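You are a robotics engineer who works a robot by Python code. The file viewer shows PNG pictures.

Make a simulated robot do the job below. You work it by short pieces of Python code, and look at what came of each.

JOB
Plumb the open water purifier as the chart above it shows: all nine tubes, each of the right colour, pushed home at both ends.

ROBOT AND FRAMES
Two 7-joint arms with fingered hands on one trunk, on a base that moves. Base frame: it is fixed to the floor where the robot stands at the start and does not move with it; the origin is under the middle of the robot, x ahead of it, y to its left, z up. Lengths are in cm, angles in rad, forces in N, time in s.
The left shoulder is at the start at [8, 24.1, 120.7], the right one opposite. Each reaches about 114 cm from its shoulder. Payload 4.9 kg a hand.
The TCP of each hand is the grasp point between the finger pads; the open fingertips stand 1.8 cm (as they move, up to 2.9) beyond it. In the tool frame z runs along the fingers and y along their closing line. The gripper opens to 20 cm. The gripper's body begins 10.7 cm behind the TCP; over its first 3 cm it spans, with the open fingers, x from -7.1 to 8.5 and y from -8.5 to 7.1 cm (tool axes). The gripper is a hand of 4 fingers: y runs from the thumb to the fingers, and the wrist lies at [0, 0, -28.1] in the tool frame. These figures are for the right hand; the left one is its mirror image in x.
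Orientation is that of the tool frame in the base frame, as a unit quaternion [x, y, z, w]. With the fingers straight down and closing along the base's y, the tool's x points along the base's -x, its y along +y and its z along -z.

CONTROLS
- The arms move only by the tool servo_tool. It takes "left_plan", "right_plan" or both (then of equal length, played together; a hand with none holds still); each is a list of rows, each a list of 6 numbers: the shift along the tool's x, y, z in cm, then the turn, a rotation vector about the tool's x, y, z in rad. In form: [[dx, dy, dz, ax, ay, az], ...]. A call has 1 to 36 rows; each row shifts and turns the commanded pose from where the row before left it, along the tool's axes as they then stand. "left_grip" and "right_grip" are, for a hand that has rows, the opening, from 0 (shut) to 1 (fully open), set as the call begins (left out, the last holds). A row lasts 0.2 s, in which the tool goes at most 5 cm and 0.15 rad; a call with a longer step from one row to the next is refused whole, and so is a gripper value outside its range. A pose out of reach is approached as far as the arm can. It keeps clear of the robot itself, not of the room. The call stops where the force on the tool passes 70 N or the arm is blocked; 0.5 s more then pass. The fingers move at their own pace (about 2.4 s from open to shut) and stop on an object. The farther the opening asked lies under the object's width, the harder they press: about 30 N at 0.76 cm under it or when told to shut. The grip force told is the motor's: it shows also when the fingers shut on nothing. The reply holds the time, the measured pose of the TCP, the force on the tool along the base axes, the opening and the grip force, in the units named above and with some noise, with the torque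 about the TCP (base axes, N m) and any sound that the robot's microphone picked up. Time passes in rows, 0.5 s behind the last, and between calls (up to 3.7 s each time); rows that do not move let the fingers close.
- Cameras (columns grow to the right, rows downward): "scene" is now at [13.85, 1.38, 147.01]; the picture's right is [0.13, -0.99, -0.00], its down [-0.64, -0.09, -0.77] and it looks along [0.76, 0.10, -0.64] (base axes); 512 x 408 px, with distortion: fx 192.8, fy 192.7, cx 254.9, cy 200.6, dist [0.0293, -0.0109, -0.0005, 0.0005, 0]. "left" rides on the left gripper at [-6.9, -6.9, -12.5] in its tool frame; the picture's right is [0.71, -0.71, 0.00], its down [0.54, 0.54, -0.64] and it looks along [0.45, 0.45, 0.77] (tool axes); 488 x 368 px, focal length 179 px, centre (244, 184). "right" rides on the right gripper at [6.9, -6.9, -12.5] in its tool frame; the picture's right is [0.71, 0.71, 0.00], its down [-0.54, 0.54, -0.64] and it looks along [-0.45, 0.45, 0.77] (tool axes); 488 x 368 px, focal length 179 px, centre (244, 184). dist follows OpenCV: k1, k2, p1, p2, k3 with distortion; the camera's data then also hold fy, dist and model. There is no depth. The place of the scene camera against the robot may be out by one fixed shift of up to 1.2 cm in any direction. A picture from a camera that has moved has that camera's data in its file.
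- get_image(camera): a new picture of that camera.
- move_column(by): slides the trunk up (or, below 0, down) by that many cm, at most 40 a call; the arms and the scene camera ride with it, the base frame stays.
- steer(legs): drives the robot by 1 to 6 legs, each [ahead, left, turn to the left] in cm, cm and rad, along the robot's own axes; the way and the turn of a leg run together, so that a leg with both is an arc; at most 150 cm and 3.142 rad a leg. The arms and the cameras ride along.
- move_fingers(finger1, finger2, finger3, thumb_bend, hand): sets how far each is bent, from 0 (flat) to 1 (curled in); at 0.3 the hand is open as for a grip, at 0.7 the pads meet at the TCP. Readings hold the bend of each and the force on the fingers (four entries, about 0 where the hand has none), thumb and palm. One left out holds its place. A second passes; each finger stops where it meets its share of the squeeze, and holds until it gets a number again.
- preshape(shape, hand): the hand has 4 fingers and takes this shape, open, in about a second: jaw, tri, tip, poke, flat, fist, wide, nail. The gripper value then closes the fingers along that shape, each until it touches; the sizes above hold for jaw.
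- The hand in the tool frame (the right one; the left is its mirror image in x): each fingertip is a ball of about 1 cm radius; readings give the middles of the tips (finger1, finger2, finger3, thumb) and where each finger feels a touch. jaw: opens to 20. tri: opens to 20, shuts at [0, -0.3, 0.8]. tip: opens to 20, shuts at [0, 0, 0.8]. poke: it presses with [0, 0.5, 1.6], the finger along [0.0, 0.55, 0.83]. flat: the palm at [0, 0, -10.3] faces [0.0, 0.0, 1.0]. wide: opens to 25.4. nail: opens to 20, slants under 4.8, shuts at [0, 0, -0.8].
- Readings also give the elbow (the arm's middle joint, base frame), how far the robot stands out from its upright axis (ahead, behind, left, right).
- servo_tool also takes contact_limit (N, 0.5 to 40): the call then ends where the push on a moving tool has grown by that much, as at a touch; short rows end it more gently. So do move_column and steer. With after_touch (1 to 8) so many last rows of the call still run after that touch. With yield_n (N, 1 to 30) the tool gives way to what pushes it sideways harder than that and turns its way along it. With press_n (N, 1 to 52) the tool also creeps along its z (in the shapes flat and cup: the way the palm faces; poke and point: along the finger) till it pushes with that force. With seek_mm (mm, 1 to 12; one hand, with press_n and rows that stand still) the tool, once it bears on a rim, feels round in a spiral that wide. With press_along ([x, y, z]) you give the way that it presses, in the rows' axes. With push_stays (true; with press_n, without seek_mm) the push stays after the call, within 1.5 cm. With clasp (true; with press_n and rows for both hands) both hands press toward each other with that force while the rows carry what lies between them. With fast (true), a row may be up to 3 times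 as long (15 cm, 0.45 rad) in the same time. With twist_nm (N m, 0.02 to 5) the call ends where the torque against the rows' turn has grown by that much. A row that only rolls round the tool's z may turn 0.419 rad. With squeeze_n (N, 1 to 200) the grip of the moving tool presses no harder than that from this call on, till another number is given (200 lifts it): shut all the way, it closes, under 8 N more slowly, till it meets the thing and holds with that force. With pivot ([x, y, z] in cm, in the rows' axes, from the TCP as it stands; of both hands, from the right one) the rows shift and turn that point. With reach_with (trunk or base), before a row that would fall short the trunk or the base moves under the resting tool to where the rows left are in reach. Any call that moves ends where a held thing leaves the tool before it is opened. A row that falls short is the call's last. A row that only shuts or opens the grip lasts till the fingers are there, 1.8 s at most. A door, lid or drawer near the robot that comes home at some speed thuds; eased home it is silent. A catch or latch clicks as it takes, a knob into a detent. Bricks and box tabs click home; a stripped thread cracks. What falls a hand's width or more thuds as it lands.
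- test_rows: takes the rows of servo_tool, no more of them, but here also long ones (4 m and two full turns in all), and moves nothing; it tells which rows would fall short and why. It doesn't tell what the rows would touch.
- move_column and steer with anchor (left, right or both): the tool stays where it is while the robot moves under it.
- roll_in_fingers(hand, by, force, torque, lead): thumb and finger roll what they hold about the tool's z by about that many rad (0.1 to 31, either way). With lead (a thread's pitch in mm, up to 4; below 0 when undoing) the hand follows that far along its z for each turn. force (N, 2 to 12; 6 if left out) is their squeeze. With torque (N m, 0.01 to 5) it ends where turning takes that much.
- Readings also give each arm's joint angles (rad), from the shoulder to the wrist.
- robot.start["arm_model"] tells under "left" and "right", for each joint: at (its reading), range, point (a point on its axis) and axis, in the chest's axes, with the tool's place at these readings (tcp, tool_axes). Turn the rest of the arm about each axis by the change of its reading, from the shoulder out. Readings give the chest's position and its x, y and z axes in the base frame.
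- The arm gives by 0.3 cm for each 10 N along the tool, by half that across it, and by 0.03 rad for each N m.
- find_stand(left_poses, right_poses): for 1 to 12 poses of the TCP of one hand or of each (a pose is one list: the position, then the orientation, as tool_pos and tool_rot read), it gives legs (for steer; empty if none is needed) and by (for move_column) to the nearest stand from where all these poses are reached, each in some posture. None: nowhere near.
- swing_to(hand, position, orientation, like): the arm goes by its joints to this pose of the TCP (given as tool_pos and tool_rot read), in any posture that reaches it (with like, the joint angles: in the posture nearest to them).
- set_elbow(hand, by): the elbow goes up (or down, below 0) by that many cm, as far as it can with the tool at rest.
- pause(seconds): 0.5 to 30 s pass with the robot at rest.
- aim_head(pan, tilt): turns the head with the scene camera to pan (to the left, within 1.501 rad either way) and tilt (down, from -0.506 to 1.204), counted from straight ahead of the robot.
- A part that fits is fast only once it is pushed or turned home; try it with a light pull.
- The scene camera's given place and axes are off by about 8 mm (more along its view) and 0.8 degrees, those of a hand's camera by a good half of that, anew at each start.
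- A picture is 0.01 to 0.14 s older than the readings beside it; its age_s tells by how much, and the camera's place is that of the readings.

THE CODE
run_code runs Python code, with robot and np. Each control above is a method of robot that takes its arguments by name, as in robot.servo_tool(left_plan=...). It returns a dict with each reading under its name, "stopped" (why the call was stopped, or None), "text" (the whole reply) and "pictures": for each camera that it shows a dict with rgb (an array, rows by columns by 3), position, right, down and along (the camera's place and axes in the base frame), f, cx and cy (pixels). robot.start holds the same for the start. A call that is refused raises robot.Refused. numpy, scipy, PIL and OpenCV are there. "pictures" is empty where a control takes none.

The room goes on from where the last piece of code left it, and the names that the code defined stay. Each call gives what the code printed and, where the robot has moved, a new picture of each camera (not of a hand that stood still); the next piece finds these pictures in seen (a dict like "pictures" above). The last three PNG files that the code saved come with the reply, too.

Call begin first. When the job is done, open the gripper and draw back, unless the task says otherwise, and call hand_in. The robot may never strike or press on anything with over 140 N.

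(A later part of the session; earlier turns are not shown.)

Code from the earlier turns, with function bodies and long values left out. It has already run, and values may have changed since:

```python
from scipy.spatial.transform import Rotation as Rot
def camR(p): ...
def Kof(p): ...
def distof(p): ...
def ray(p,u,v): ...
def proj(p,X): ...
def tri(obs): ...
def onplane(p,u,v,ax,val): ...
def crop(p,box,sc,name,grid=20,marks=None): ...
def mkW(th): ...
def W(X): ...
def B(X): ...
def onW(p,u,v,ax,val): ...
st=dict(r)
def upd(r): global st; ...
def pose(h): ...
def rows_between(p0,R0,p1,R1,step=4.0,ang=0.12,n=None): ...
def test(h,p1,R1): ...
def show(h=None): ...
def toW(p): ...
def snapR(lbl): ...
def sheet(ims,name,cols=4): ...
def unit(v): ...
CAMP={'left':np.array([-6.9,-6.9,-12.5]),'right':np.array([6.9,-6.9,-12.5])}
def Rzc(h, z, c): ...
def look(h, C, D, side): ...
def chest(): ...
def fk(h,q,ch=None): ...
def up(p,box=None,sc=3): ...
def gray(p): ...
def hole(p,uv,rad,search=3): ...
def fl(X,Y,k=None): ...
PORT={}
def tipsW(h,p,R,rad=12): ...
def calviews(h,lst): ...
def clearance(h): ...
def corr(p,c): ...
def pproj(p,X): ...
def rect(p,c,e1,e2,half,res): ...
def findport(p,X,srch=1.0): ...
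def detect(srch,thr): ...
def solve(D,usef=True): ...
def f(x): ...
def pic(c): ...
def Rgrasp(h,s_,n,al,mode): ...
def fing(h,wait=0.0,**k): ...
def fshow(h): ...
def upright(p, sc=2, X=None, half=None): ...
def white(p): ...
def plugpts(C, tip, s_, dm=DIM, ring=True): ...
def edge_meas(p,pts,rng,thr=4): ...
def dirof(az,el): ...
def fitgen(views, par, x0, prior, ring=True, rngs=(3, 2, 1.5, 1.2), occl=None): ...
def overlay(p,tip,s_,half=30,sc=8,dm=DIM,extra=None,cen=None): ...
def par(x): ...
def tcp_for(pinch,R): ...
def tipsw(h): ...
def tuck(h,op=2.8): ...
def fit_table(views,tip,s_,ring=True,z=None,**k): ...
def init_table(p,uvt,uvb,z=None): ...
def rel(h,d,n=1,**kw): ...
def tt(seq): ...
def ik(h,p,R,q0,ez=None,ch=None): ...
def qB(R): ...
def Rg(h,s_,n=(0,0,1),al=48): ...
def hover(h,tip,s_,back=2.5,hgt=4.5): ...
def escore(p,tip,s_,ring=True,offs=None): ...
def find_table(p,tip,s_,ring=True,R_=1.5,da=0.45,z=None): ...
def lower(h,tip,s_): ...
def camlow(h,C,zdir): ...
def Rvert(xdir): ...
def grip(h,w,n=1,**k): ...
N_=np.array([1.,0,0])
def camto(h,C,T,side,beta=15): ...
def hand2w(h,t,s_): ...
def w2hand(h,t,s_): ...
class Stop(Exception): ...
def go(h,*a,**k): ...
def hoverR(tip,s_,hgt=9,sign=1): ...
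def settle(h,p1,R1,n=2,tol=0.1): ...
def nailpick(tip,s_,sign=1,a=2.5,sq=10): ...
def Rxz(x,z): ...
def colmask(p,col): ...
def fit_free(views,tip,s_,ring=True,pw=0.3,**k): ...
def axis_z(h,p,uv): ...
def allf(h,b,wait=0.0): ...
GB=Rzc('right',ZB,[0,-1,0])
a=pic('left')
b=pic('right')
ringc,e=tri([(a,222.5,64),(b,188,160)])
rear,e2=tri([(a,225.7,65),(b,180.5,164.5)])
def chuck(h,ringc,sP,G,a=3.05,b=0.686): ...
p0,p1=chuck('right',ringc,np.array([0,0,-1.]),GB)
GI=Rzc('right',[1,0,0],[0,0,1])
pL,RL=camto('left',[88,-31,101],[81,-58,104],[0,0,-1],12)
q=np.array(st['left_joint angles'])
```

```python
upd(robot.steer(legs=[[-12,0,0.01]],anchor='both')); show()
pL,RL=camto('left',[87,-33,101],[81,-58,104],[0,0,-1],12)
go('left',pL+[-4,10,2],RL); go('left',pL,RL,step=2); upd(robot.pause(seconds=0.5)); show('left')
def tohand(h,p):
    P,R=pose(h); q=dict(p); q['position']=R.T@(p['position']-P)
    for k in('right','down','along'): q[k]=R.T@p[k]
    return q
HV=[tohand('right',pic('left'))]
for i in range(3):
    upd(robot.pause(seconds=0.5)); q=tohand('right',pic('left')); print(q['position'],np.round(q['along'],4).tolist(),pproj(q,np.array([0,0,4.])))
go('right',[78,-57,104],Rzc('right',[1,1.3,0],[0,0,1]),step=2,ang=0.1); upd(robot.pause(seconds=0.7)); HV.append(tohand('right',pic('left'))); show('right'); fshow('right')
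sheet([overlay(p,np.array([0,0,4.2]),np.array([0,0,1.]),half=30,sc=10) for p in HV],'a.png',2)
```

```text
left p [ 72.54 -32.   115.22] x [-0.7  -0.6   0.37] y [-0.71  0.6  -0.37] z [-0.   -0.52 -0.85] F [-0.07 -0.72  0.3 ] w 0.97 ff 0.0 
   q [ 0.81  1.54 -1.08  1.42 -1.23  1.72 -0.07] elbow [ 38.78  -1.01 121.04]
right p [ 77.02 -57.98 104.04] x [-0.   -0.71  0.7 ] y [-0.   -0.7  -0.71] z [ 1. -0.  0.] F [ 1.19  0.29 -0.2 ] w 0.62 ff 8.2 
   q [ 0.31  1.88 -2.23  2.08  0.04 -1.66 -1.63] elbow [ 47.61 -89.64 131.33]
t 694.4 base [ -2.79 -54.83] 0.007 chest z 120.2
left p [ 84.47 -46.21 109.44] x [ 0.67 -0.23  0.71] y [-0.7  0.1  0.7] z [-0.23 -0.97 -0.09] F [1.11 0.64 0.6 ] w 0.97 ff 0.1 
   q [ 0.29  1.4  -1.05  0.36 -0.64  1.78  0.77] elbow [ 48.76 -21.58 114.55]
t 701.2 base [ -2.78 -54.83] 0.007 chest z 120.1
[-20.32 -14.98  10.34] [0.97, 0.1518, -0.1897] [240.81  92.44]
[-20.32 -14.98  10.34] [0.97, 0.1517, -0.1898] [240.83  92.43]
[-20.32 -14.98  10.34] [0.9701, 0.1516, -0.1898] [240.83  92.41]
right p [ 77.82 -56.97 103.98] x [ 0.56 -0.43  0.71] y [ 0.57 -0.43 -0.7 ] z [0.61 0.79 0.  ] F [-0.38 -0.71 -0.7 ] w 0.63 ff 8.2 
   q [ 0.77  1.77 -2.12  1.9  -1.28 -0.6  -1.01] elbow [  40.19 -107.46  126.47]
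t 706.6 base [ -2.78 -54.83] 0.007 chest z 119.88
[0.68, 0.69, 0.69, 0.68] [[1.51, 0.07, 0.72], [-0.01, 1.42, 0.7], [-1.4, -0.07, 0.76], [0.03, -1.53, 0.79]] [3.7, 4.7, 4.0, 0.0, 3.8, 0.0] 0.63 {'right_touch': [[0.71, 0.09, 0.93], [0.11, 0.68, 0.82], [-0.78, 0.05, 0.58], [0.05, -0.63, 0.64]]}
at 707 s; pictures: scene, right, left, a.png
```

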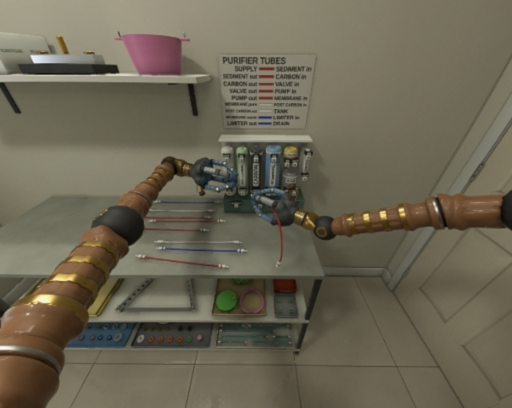

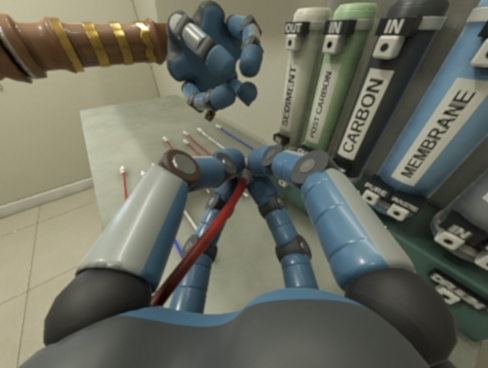

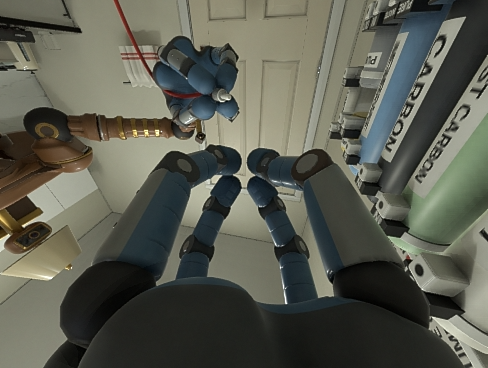

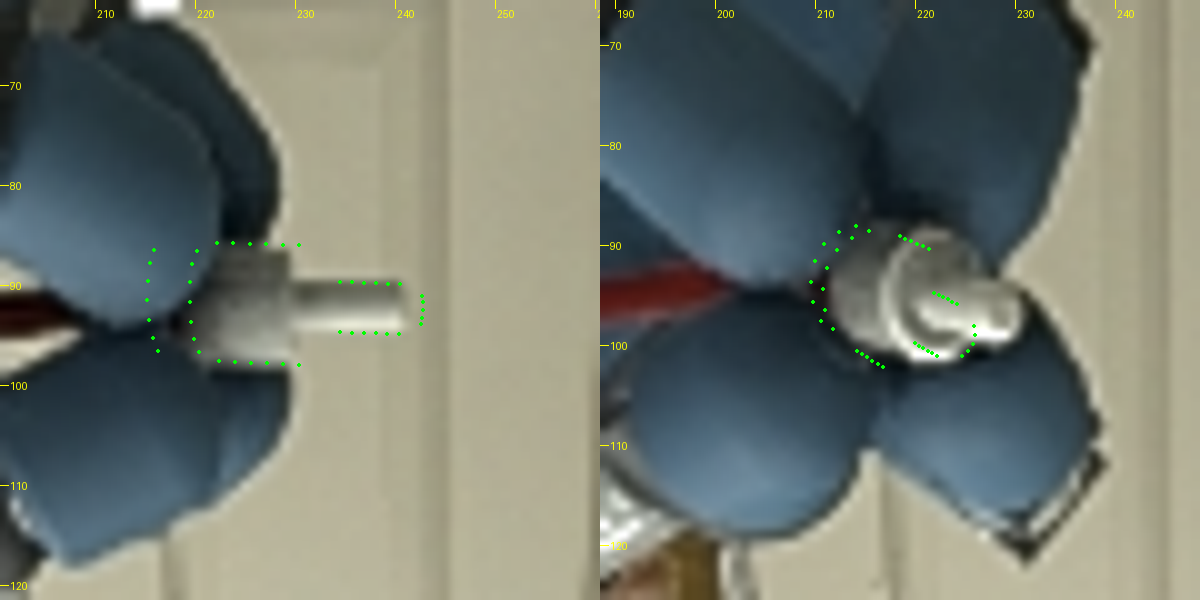

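```python
tp,e=tri([(HV[0],240.6,92.3),(HV[1],227.7,96.7)]); fr,e2=tri([(HV[0],229.3,92.2),(HV[1],221.7,95.0)]); print(tp,e,fr,e2,unit(tp-fr),np.linalg.norm(tp-fr), unit(tp-[0,0,0.75]))
print(axis_z('right',pic('right'),(244,180)))
sH=unit(tp-[0.0,0,0.75])
sheet([overlay(p,tp,sH,half=30,sc=10) for p in HV],'a.png',2)
```

```text
[0.38 0.43 3.81] [array([-0.1, -0.8]), array([-0.,  1.])] [0.24 0.27 2.32] [array([-0.1, -0.8]), array([-0. ,  0.9])] [0.1  0.11 0.99] 1.5053741928490043 [0.12 0.14 0.98]
[-0.07 -0.07 -0.22]
at 708 s; pictures: a.png
```

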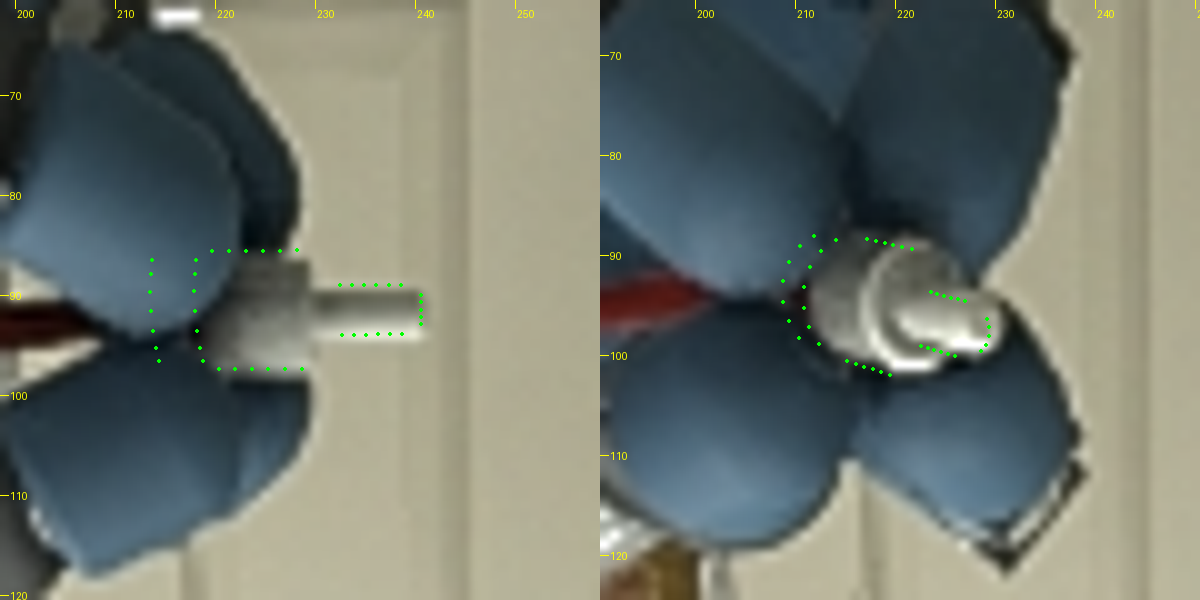

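```python
CAMR={'left':np.array([[0.7071,-0.7071,0],[0.5417,0.5417,-0.6428],[0.4545,0.4545,0.766]]),'right':np.array([[0.7071,0.7071,0],[-0.5417,0.5417,-0.6428],[-0.4545,0.4545,0.766]])}
def cam_at(h,C,T,pix,side):
    dt=unit(CAMR[h].T@np.array([(pix[0]-244)/179.4,(pix[1]-184)/179.4,1])); ct=unit([CAMP[h][0],CAMP[h][1],0])
    Dd=unit(np.array(T,float)-C)
    def fr(d,c): c=np.array(c,float); c=unit(c-d*(c@d)); return np.array([d,c,np.cross(d,c)]).T
    R=fr(Dd,side)@fr(dt,ct).T; U_,_,V_=np.linalg.svd(R); R=U_@V_
    return np.array(C,float)-R@CAMP[h],R
def align(R,sH,target=N_):
    a=R@sH; ax=np.cross(a,target); n=np.linalg.norm(ax)
    return R if n<1e-6 else Rot.from_rotvec(ax/n*np.arcsin(min(1,n))).as_matrix()@R
tH=np.array([0.35,0.40,3.85]); sH=unit([0.105,0.12,0.99])
go('right',[77,-58,104],GI,step=2,ang=0.1)
go('left',d=[-8,18,0])
upd(robot.steer(legs=[[7,0,0]],anchor='both'))
for pix in ((244,90),(120,70),(370,70)):
    pL,RL=cam_at('left',[89,-18,96],PORT['sed_in'],pix,[0,0,-1]); print(pix,pL,RL[:,2],pL-28*RL[:,2],ik('left',pL,RL,np.array(st['left_joint angles']))[:2])
```

```text
(244, 90) [ 93.99 -31.9  101.77] [ 0.32 -0.9  -0.29] [ 84.93  -6.65 109.79] (array([ 0.82,  1.18, -1.16,  1.13, -0.95,  1.14,  1.13]), np.float64(3.342367237451511e-06))
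(120, 70) [ 99.16 -27.55 103.56] [ 0.76 -0.63 -0.16] [ 77.79 -10.03 108.09] (array([ 0.94,  1.  , -1.12,  1.46, -1.49,  0.62,  1.57]), np.float64(1.4574988847428458e-05))
(370, 70) [ 87.13 -31.81 103.57] [-0.2  -0.97 -0.16] [ 92.7   -4.74 108.08] (array([ 0.54,  1.31, -1.11,  0.52, -0.7 ,  1.85,  0.83]), np.float64(1.6320818088447537e-05))
at 714 s; pictures: scene, right, left
```

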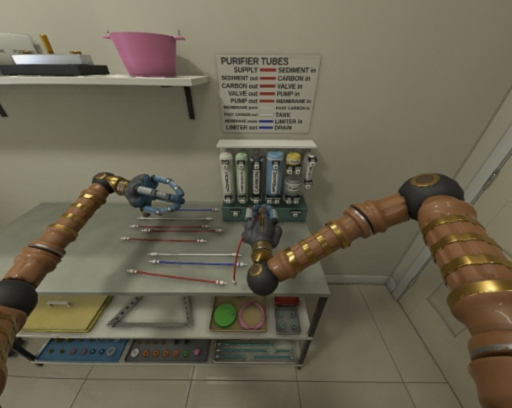

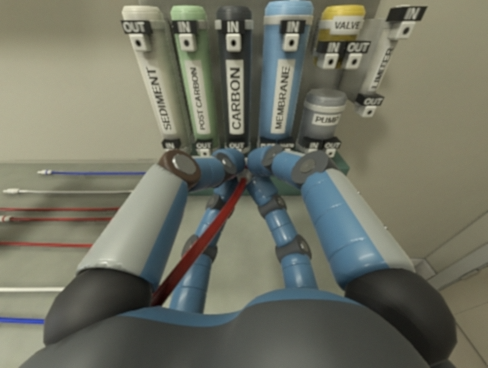

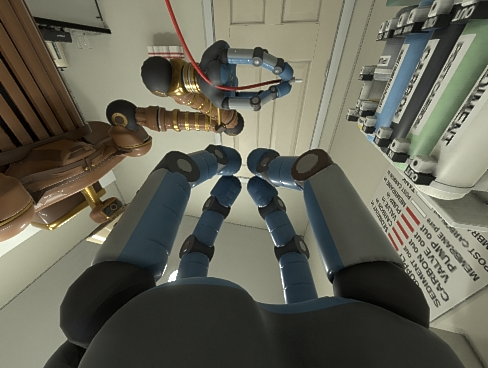

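```python
pL,RL=cam_at('left',[88,-18,96],PORT['sed_in'],(244,90),[0,0,-1]); go('left',pL+[-3,5,2],RL); go('left',pL,RL,step=2)
GIa=align(GI,sH)
def tipto(h,T,R,tH,**k): return go(h,np.array(T)-R@tH,R,**k)
P_=PORT['sed_in']
tipto('right',P_+[-7,0,1],GIa,tH,step=2,ang=0.08); tipto('right',P_+[-2,0,0],GIa,tH,step=1); settle('right',P_+[-2,0,0]-GIa@tH,GIa,tol=0.07); upd(robot.pause(seconds=0.5)); show('right'); fshow('right')
a=pic('left'); t,s_=hand2w('right',tH,sH); print(t,s_)
overlay(a,t,s_,half=32,sc=14,extra=[P_],cen=P_-[2,0,0]).save('a.png')
```

```text
right p [ 92.09 -42.67  94.15] x [ 0.1  -0.7   0.71] y [ 0.11 -0.7  -0.71] z [0.99 0.15 0.  ] F [ 0.43 -0.27 -0.6 ] w 0.63 ff 8.0 
   q [ 0.13  1.53 -2.14  1.59 -0.19 -1.39 -1.78] elbow [ 57.16 -81.16 116.7 ]
t 725.2 base [  4.45 -55.33] 0.003 chest z 120.8
[0.68, 0.69, 0.69, 0.68] [[1.51, 0.07, 0.72], [-0.01, 1.42, 0.7], [-1.36, 0.15, 0.69], [0.03, -1.53, 0.79]] [3.8, 4.2, 4.1, 0.0, 3.6, 0.0] 0.63 {'right_touch': [[0.7, 0.08, 0.97], [0.05, 0.73, 0.84], [-0.7, 0.12, 0.69], [-0.01, -0.7, 0.75]]}
[ 95.97 -42.61  94.13] [ 1.   -0.01 -0.01]
at 725 s; pictures: scene, right, left, a.png
```

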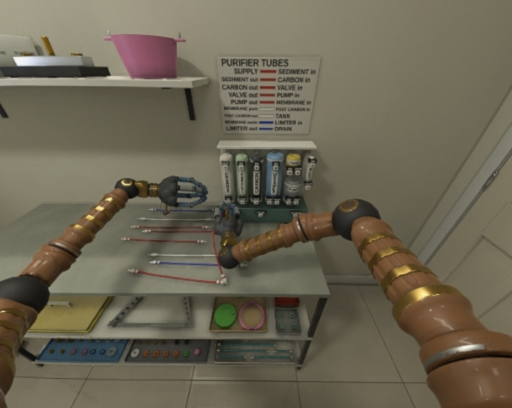

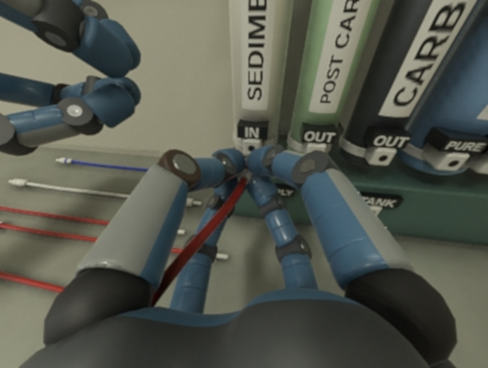

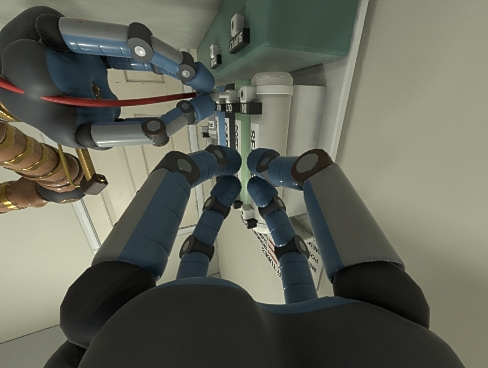

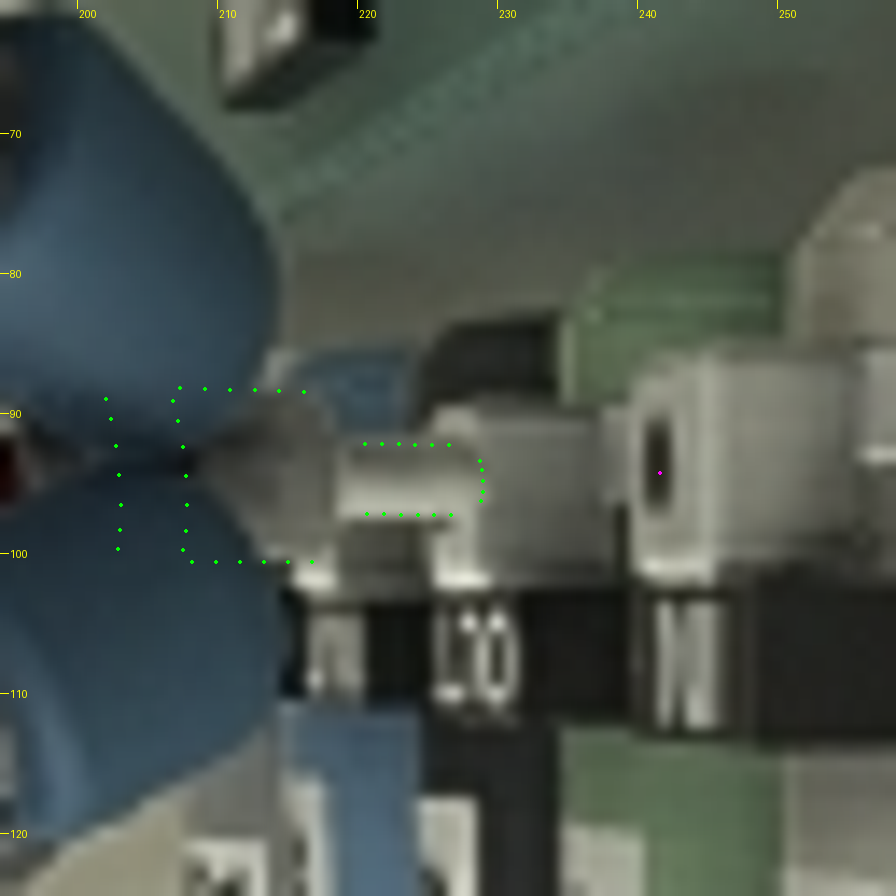

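```python
def tipw(h='right'): return hand2w(h,tH,sH)[0]
rel('right',[0.8,0.1,-0.08],2); print(tipw()-P_); a=pic('left')
r=rel('right',[2.6,0,0],26,contact_limit=3); print(tipw()-P_,W(st['right_wrist_force'])); fshow('right'); b=pic('left')
t,s_=hand2w('right',tH,sH)
sheet([crop(a,(205,70,260,120),12,None),overlay(b,t,s_,half=26,sc=12,extra=[P_],cen=P_-[1,0,0])],'a.png',2)
```

```text
[-1.08  0.08  0.01]
STOPPED: stopped in row 18 (right hand): the force on the tool changed by as much as was asked; the commanded pose now lies on the row's line, as far along as the tool got
[ 0.34  0.1  -0.05] [-1.49  0.04 -0.4 ]
[0.68, 0.69, 0.69, 0.68] [[1.51, 0.07, 0.72], [-0.01, 1.42, 0.7], [-1.36, 0.15, 0.69], [-0.03, -1.35, 0.78]] [3.9, 4.7, 4.5, 0.0, 3.8, 0.0] 0.63 {'right_touch': [[0.69, 0.05, 0.83], [0.02, 0.67, 0.73], [-0.68, 0.13, 0.66], [0.02, -0.79, 0.73]]}
at 730 s; pictures: scene, right, a.png
```

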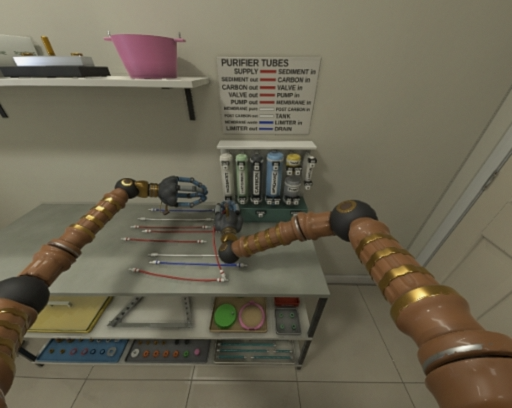

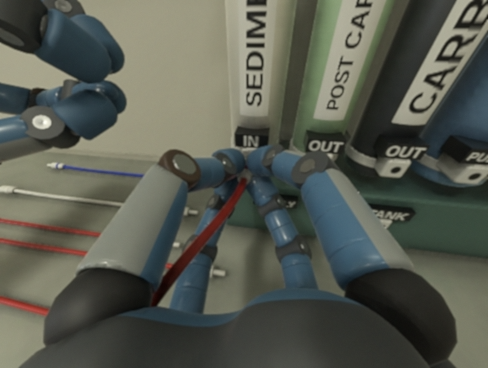

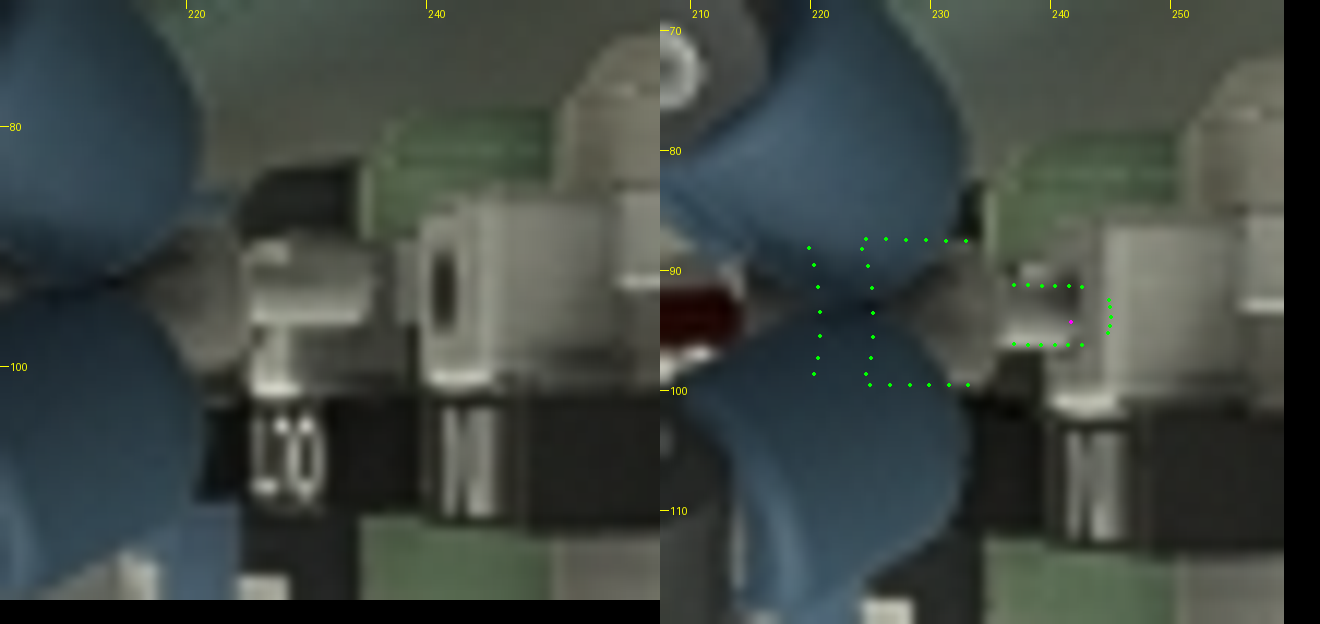

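```python
def step_in(h,d,P_):
    p,R=pose(h); row=[float(x) for x in R.T@np.array(d,float)]+[0,0,0]
    r=upd(robot.servo_tool(**{h+'_plan':[row]+[[0]*6]*3}))
    F=W(st.get(h+'_mean force',st[h+'_wrist_force'])); print(tipw(h)-P_,F,st[h+'_finger forces'],[k for k in r['text'].split('\n') if 'ound' in k or 'click' in k]); return F,r
for i in range(8):
    F,r=step_in('right',[0.15,0,0],P_)
    if F[0]<-9: break
b=pic('left'); t,s_=hand2w('right',tH,sH); fshow('right')
overlay(b,t,s_,half=26,sc=12,extra=[P_],cen=P_-[1,0,0]).save('a.png'); print(r['text'])
```

```text
[ 0.35  0.07 -0.  ] [-2.52  0.69 -0.33] [3.8, 4.7, 4.7, 0.1, 4.0, 0.0] []
[ 0.63 -0.13  0.07] [-3.    0.66  0.19] [4.1, 4.8, 4.8, 0.0, 4.1, 0.0] []
[ 0.83 -0.02 -0.12] [-3.71  0.35  0.13] [4.1, 4.7, 4.7, 0.0, 4.0, 0.1] []
[ 0.77  0.09 -0.06] [-4.99 -0.13 -0.03] [4.3, 4.9, 4.8, 0.0, 4.1, 0.1] []
[ 0.96  0.06 -0.12] [-6.19 -0.26 -0.04] [4.6, 5.7, 5.0, 0.0, 4.1, 0.0] []
[ 0.99  0.06 -0.11] [-7.08 -0.76 -1.33] [4.8, 6.1, 5.1, 0.1, 4.0, 0.1] []
[ 1.45 -0.01 -0.14] [-1.42 -0.45  0.22] [0.9, 1.5, 0.3, 0.0, 1.9, 0.0] []
[ 1.46 -0.   -0.11] [ 0.45 -0.22 -0.71] [0.7, 1.9, 0.5, 0.0, 1.7, 0.0] []
[0.68, 0.67, 0.67, 0.68] [[1.61, 0.01, 0.72], [0.01, 1.6, 0.9], [-1.54, -0.05, 0.99], [-0.03, -1.35, 0.78]] [0.7, 1.9, 0.5, 0.0, 1.7, 0.0] 0.61 {'right_touch': [[0.71, 0.04, 0.86], [0.03, 0.79, 0.93], [-0.77, -0.05, 0.76], [0.04, -0.59, 0.71]]}
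t: 737.9
left_tool_pos: [99.0, 4.29, 101.63]
left_tool_rot: [0.802, -0.013, 0.416, 0.428]
left_wrist_force: [-0.3, -0.9, 0.0]
left_mean force: [0.11, 0.03, 0.03]
left_moment: [-0.03, 0.01, -0.01]
left_grip_width: 0.97
left_finger_force: 0.1
left_shape: fingers
left_bend: [0.67, 0.67, 0.67, 0.67]
left_finger forces: [0.1, 0.0, 0.0, 0.0, 0.1, 0.1]
left_fingertips: [[-1.66, 0.02, 0.72], [-0.04, 1.81, 0.84], [1.76, 0.07, 0.81], [0.01, -1.77, 0.86]]
left_joint angles: [0.86, 1.162, -1.173, 1.206, -0.979, 1.082, 1.173]
left_elbow: [40.05, 13.67, 104.42]
right_tool_pos: [104.3, -5.28, 93.96]
right_tool_rot: [0.7, -0.092, 0.562, -0.431]
right_wrist_force: [0.0, -0.3, -1.6]
right_mean force: [0.5, -0.04, -0.71]
right_moment: [0.01, 0.0, -0.01]
right_grip_width: 0.61
right_finger_force: 2.2
right_shape: fingers
right_bend: [0.68, 0.67, 0.67, 0.68]
right_finger forces: [0.7, 1.9, 0.5, 0.0, 1.7, 0.0]
right_fingertips: [[1.61, 0.01, 0.72], [0.01, 1.6, 0.9], [-1.54, -0.05, 0.99], [-0.03, -1.35, 0.78]]
right_touch: [[0.71, 0.04, 0.86], [0.03, 0.79, 0.93], [-0.77, -0.05, 0.76], [0.04, -0.59, 0.71]]
right_joint angles: [0.11, 1.522, -2.129, 1.492, -0.194, -1.304, -1.77]
right_elbow: [82.4, -54.76, 116.21]
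right joints allow a turn about the tool's z of: [6.283, -1.571]
trunk travel left (down, up): [-22.5, 61.5]
robot x, y, heading: [24.12, -49.99, 0.372]
stands out: [94.0, 30.0, 62.4, 33.6]
chest position: [24.56, -49.5, 120.66]
chest axes: [[0.932, 0.3623, -0.0058], [-0.3623, 0.9321, -0.0019], [0.0047, 0.0039, 1.0]]
head pan, tilt: [0.0, 0.6]
at 738 s; pictures: scene, right, a.png
```

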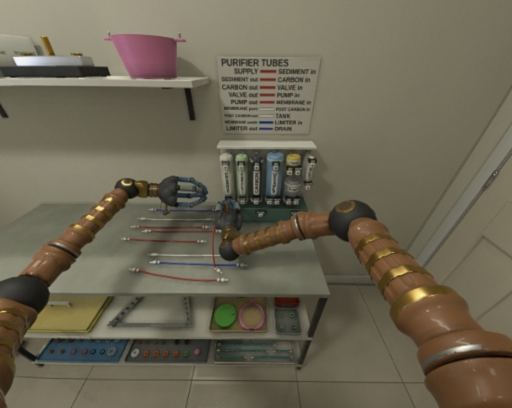

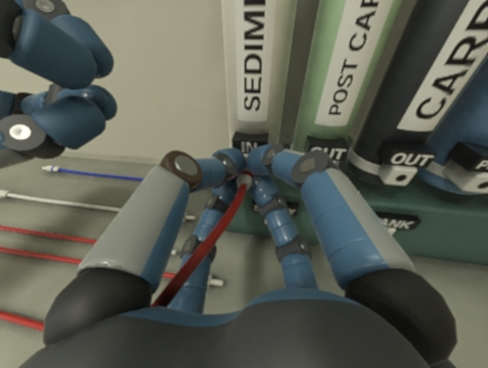

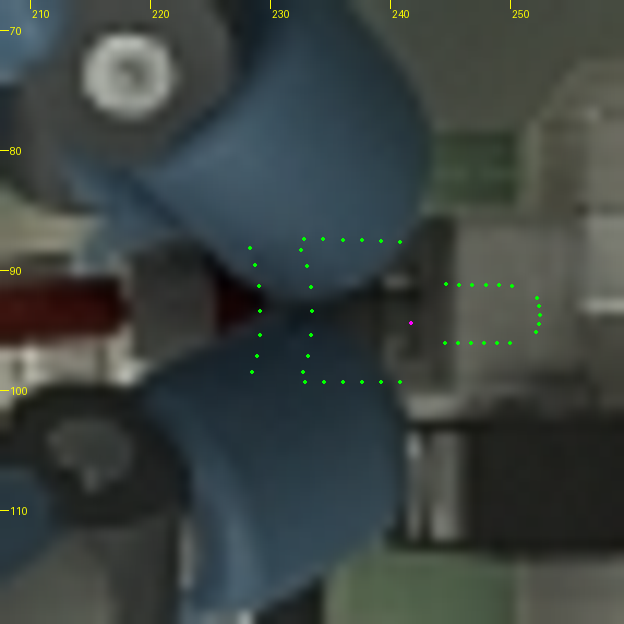

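```python
allf('right',0.655); rel('right',[-3.0,0,0],4); upd(robot.pause(seconds=0.5)); fshow('right')
def fit_depth(p,P_,d0,ring=True,rngs=(3,2,1.2)):
    best=max((escore(p,P_+[d,0,0],N_,ring)[0],d) for d in np.arange(d0-0.8,d0+0.8,0.05)); return best
b=pic('left'); print(fit_depth(b,P_,0.9))
overlay(b,P_+[0.9,0,0],N_,half=26,sc=14,extra=[P_],cen=P_-[1,0,0]).save('a.png')
```

```text
[0.65, 0.65, 0.65, 0.65] [[2.24, -0.03, 0.87], [0.0, 2.26, 0.83], [-2.25, 0.01, 0.97], [-0.04, -2.09, 0.81]] [0.1, 0.0, 0.1, 0.0, 0.0, 0.0] 1.72 {}
(np.float64(20.836290492567905), np.float64(0.9999999999999998))
at 741 s; pictures: scene, right, a.png
```

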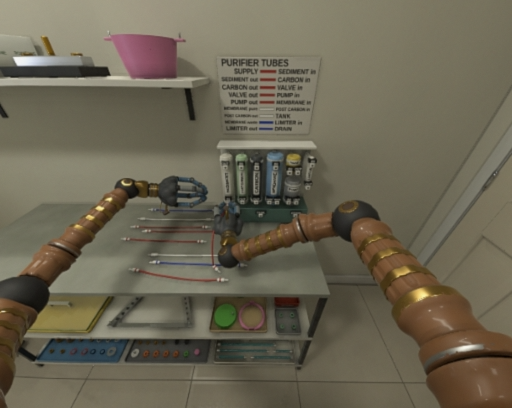

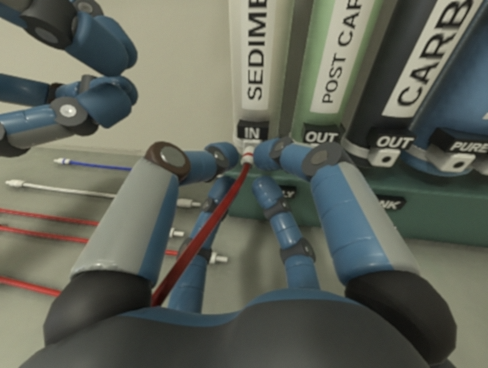

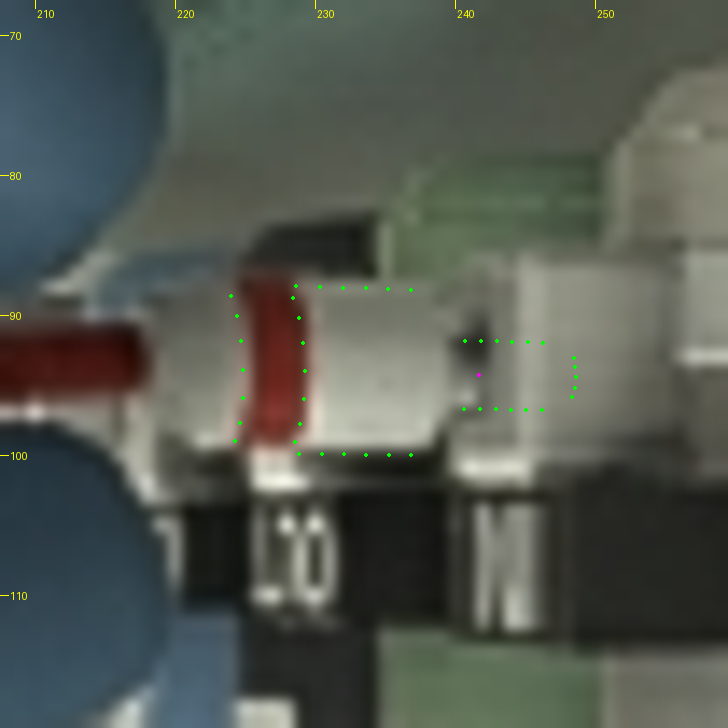

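```python
GI0=GI
tH=np.array([0,0,0.85+3.1]); sH=np.array([0,0,1.])
tgt=P_+[0.95,0,0]-GI0@tH
go('right',tgt+[-2,0,0],GI0,step=1,ang=0.05); go('right',tgt,GI0,step=0.7); settle('right',tgt,GI0,tol=0.08)
allf('right',0.68); allf('right',0.70,0.5); fshow('right'); print(W(st['right_mean force']))
for i in range(10):
    F,r=step_in('right',[0.15,0,0],P_)
    if F[0]<-18: break
b=pic('left'); fshow('right'); t,s_=hand2w('right',tH,sH)
overlay(b,t,s_,half=26,sc=14,extra=[P_],cen=P_-[1,0,0]).save('a.png')
```

```text
[0.67, 0.66, 0.67, 0.7] [[1.31, 0.1, 0.98], [0.0, 1.59, 1.19], [-1.49, 0.15, 1.05], [-0.01, -1.33, 0.96]] [4.2, 9.8, 4.1, 0.1, 9.3, 0.0] 0.47 {'right_touch': [[0.71, 0.15, 0.97], [-0.01, 0.81, 1.26], [-0.67, 0.1, 0.99], [0.06, -0.56, 1.09]]}
[-2.69 -0.56  0.  ]
[0.77 0.16 0.06] [-5.29 -0.46  0.23] [8.9, 12.4, 9.4, 0.0, 16.1, 0.1] []
[0.8  0.19 0.08] [-6.52  0.4   0.57] [9.2, 12.3, 9.8, 0.1, 16.4, 0.0] []
[0.9  0.26 0.15] [-9.38 -0.4   0.26] [9.7, 12.5, 9.9, 0.0, 16.5, 0.0] []
[0.94 0.28 0.13] [-11.64  -0.54   2.43] [10.6, 12.3, 9.7, 0.0, 17.1, 0.0] []
[0.86 0.28 0.  ] [-13.87  -0.85   1.72] [11.1, 12.7, 10.3, 0.1, 17.0, 0.1] []
heard snap
[1.51 0.23 0.16] [-11.01   0.23   1.56] [10.8, 11.6, 10.7, 0.0, 16.7, 0.1] []
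[1.56 0.25 0.17] [-13.21   0.88   1.3 ] [10.8, 12.0, 10.9, 0.0, 17.1, 0.0] []
[ 1.63  0.1  -0.1 ] [-15.07  -1.97   0.49] [9.9, 10.7, 9.2, 0.0, 11.3, 0.0] []
[ 1.77  0.24 -0.01] [-13.08  -0.9    1.23] [9.0, 27.5, 8.7, 0.0, 12.6, 0.1] []
[1.7  0.07 0.02] [-14.84  -0.84   0.72] [11.0, 18.3, 9.7, 0.1, 12.8, 0.0] []
[0.67, 0.66, 0.68, 0.7] [[1.36, -0.12, 1.11], [0.06, 1.51, 1.24], [-1.25, -0.03, 0.97], [-0.01, -1.16, 1.01]] [11.0, 18.3, 9.7, 0.1, 12.8, 0.0] 0.35 {'right_touch': [[0.74, -0.02, 1.14], [0.07, 1.09, 1.63], [-0.66, 0.03, 1.0], [-0.05, -0.54, 1.04]]}
at 759 s; pictures: scene, right, a.png
```

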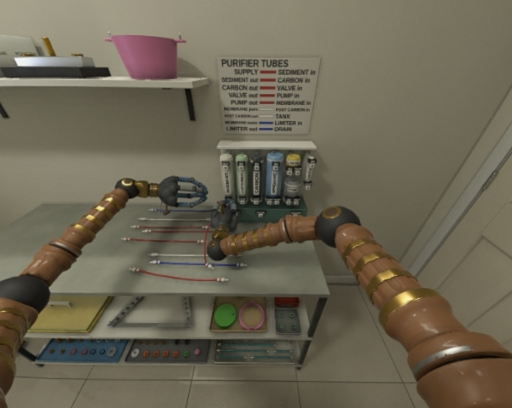

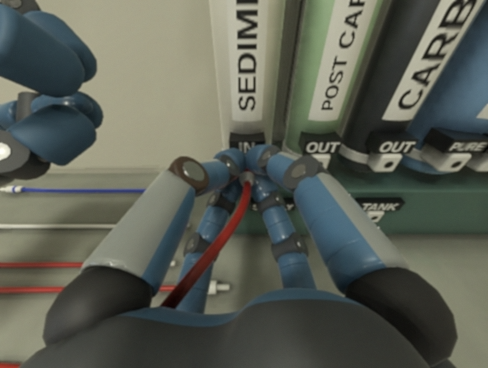

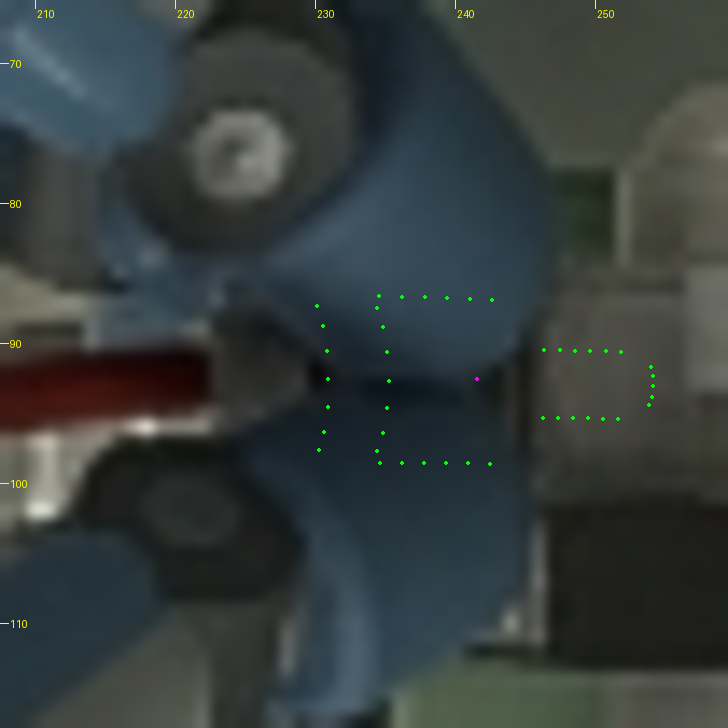

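```python
for i in range(8):
    F,r=step_in('right',[-0.15,0,0],P_)
    if F[0]>3.5: break
allf('right',0.655); rel('right',[-3.5,0,0],4); upd(robot.pause(seconds=0.5)); fshow('right')
b=pic('left'); sc_,d=fit_depth(b,P_,1.4); print(sc_,d)
overlay(b,P_+[d,0,0],N_,half=26,sc=14,extra=[P_],cen=P_-[1,0,0]).save('a.png')
```

```text
[1.8  0.23 0.08] [-11.96  -0.74   1.56] [8.5, 6.3, 7.3, 0.0, 6.5, 0.0] []
[1.63 0.18 0.1 ] [-8.4   0.42  1.39] [10.8, 18.2, 7.8, 0.0, 11.0, 0.1] []
[ 1.8   0.15 -0.06] [-5.68 -0.07  0.87] [7.4, 9.6, 6.1, 0.1, 6.7, 0.0] []
[1.67 0.23 0.16] [-2.97  2.05  1.43] [8.9, 15.2, 8.1, 0.0, 11.3, 0.0] []
[1.65 0.21 0.16] [1.09 2.71 2.31] [8.7, 10.9, 8.0, 0.1, 10.9, 0.1] []
[1.63 0.22 0.17] [3.75 2.07 2.22] [8.7, 9.6, 7.7, 0.1, 10.1, 0.1] []
[0.65, 0.65, 0.65, 0.65] [[2.17, 0.07, 0.76], [-0.04, 2.23, 0.89], [-2.15, -0.06, 0.9], [-0.01, -2.23, 0.81]] [0.1, 0.1, 0.1, 0.1, 0.0, 0.0] 1.66 {}
21.326370860255043 1.3000000000000005
at 768 s; pictures: scene, right, a.png
```

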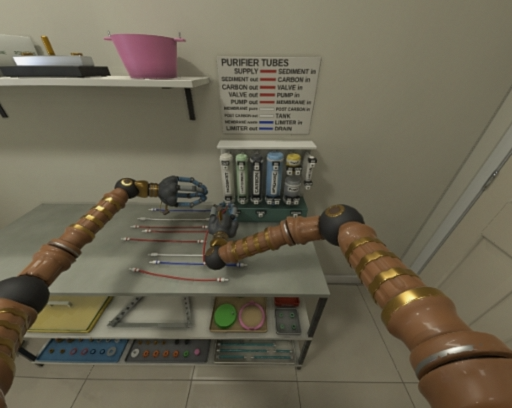

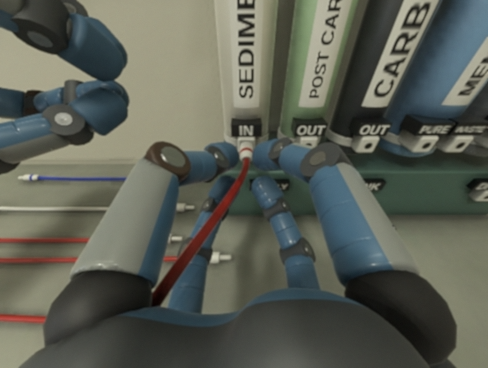

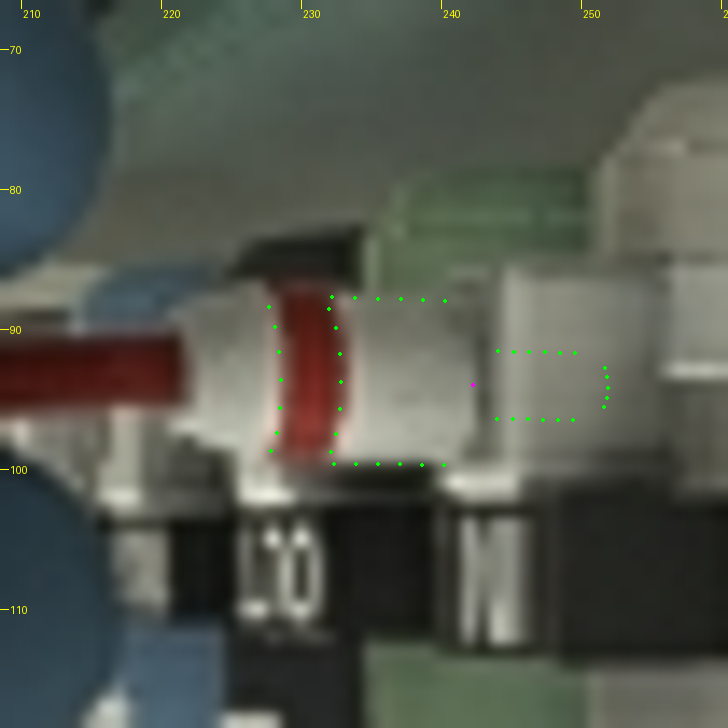

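```python
allf('right',0.58); go('right',d=[-7,-1.5,0.5],step=1.5); go('right',d=[-6,-10,3],step=2); go('right',d=[-4,-10,6]); 
go('left',d=[-14,6,10]); upd(robot.pause(seconds=1)); show()
crop(pic('scene'),(120,150,330,300),5,'a.png')
```

```text
left p [ 79.69 -25.57 111.5 ] x [0.73 0.08 0.68] y [-0.58 -0.45  0.68] z [ 0.36 -0.89 -0.29] F [ 0.32 -0.02 -0.2 ] w 0.96 ff 0.0 
   q [ 1.21  1.19 -1.19  1.65 -0.96  1.1   1.41] elbow [ 31.16   6.86 105.87]
right p [ 74.67 -64.03 103.65] x [ 0.   -0.71  0.7 ] y [ 0.   -0.7  -0.71] z [ 1.  0. -0.] F [-0.41  0.05  0.1 ] w 4.43 ff 0.1 
   q [ 0.54  1.73 -2.15  2.36 -0.18 -1.82 -1.81] elbow [ 52.38 -99.18 125.85]
t 778.1 base [  4.45 -55.33] 0.003 chest z 120.86
at 778 s; pictures: scene, right, left, a.png
```

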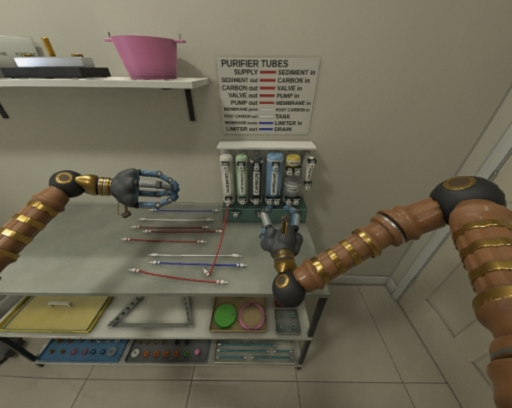

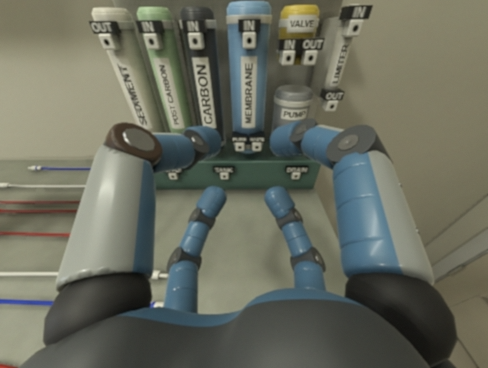

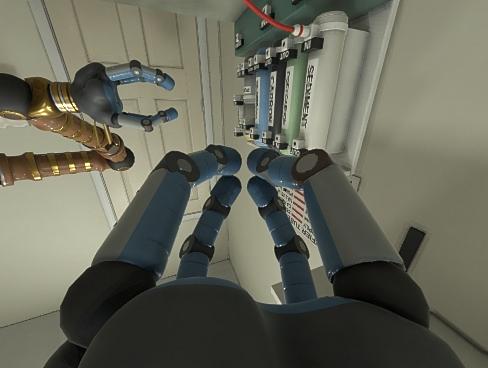

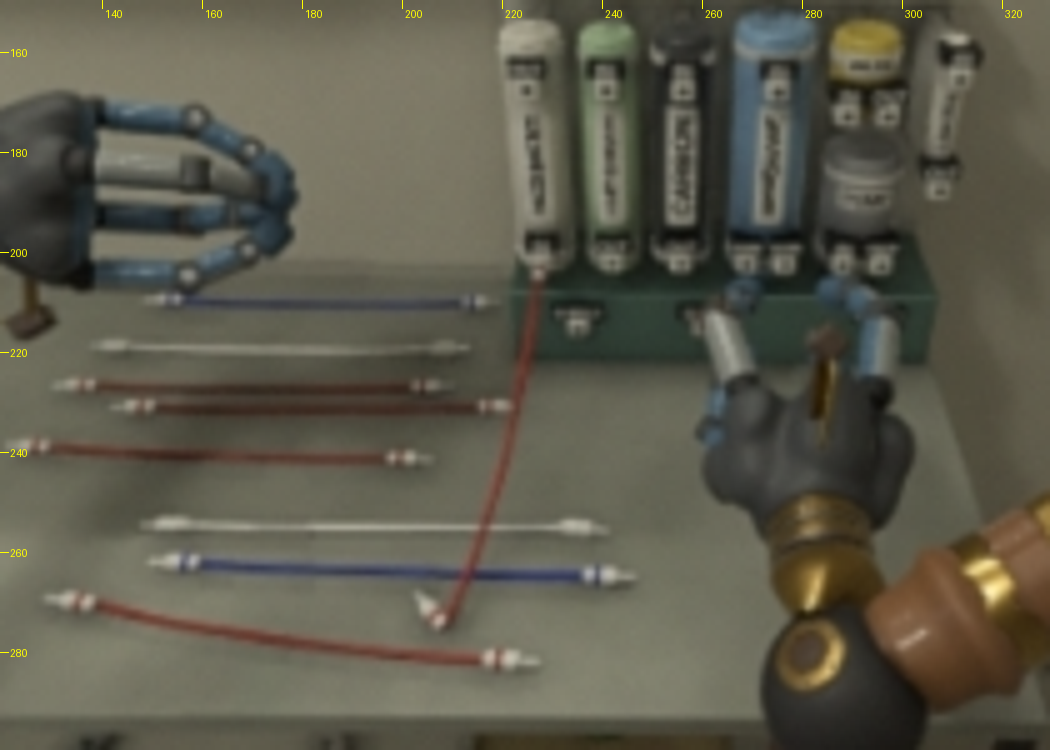

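```python
GC=Rzc('left',[0.15,0,-1],[0,-1,0]); print(test('left',[82,-41,104],GC))
allf('left',0.55)
go('left',[80,-36,108],Rzc('left',[0.2,-0.5,-0.8],[0.7,-0.7,0])); go('left',[82,-41,100],GC); upd(robot.pause(seconds=0.5)); show('left')
go('right',[74,-66,100],Rzc('right',[1,0.6,-0.25],[0,0,1])); upd(robot.pause(seconds=0.5))
a=pic('left'); b=pic('right'); c=pic('scene')
crop(a,(0,0,488,368),2.5,'a.png'); crop(b,(0,0,488,368),2.5,'b.png')
```

```text
every row is in reach
left fingertips at the last pose, as now bent (base frame): [[93.0, -9.3, 103.6], [92.2, -7.0, 103.6], [89.8, -7.9, 103.2], [90.7, -10.3, 103.2]]
left p [ 81.88 -40.98 100.14] x [-0.7   0.71 -0.11] y [0.7  0.71 0.1 ] z [ 0.15 -0.01 -0.99] F [ 0.14  0.91 -0.6 ] w 5.17 ff 0.1 
   q [ 0.6   1.57 -1.39  1.59 -1.7   1.67 -1.38] elbow [ 51.46  -8.8  120.63]
t 788.7 base [  4.45 -55.33] 0.003 chest z 120.39
at 791 s; pictures: scene, right, left, a.png, b.png
```

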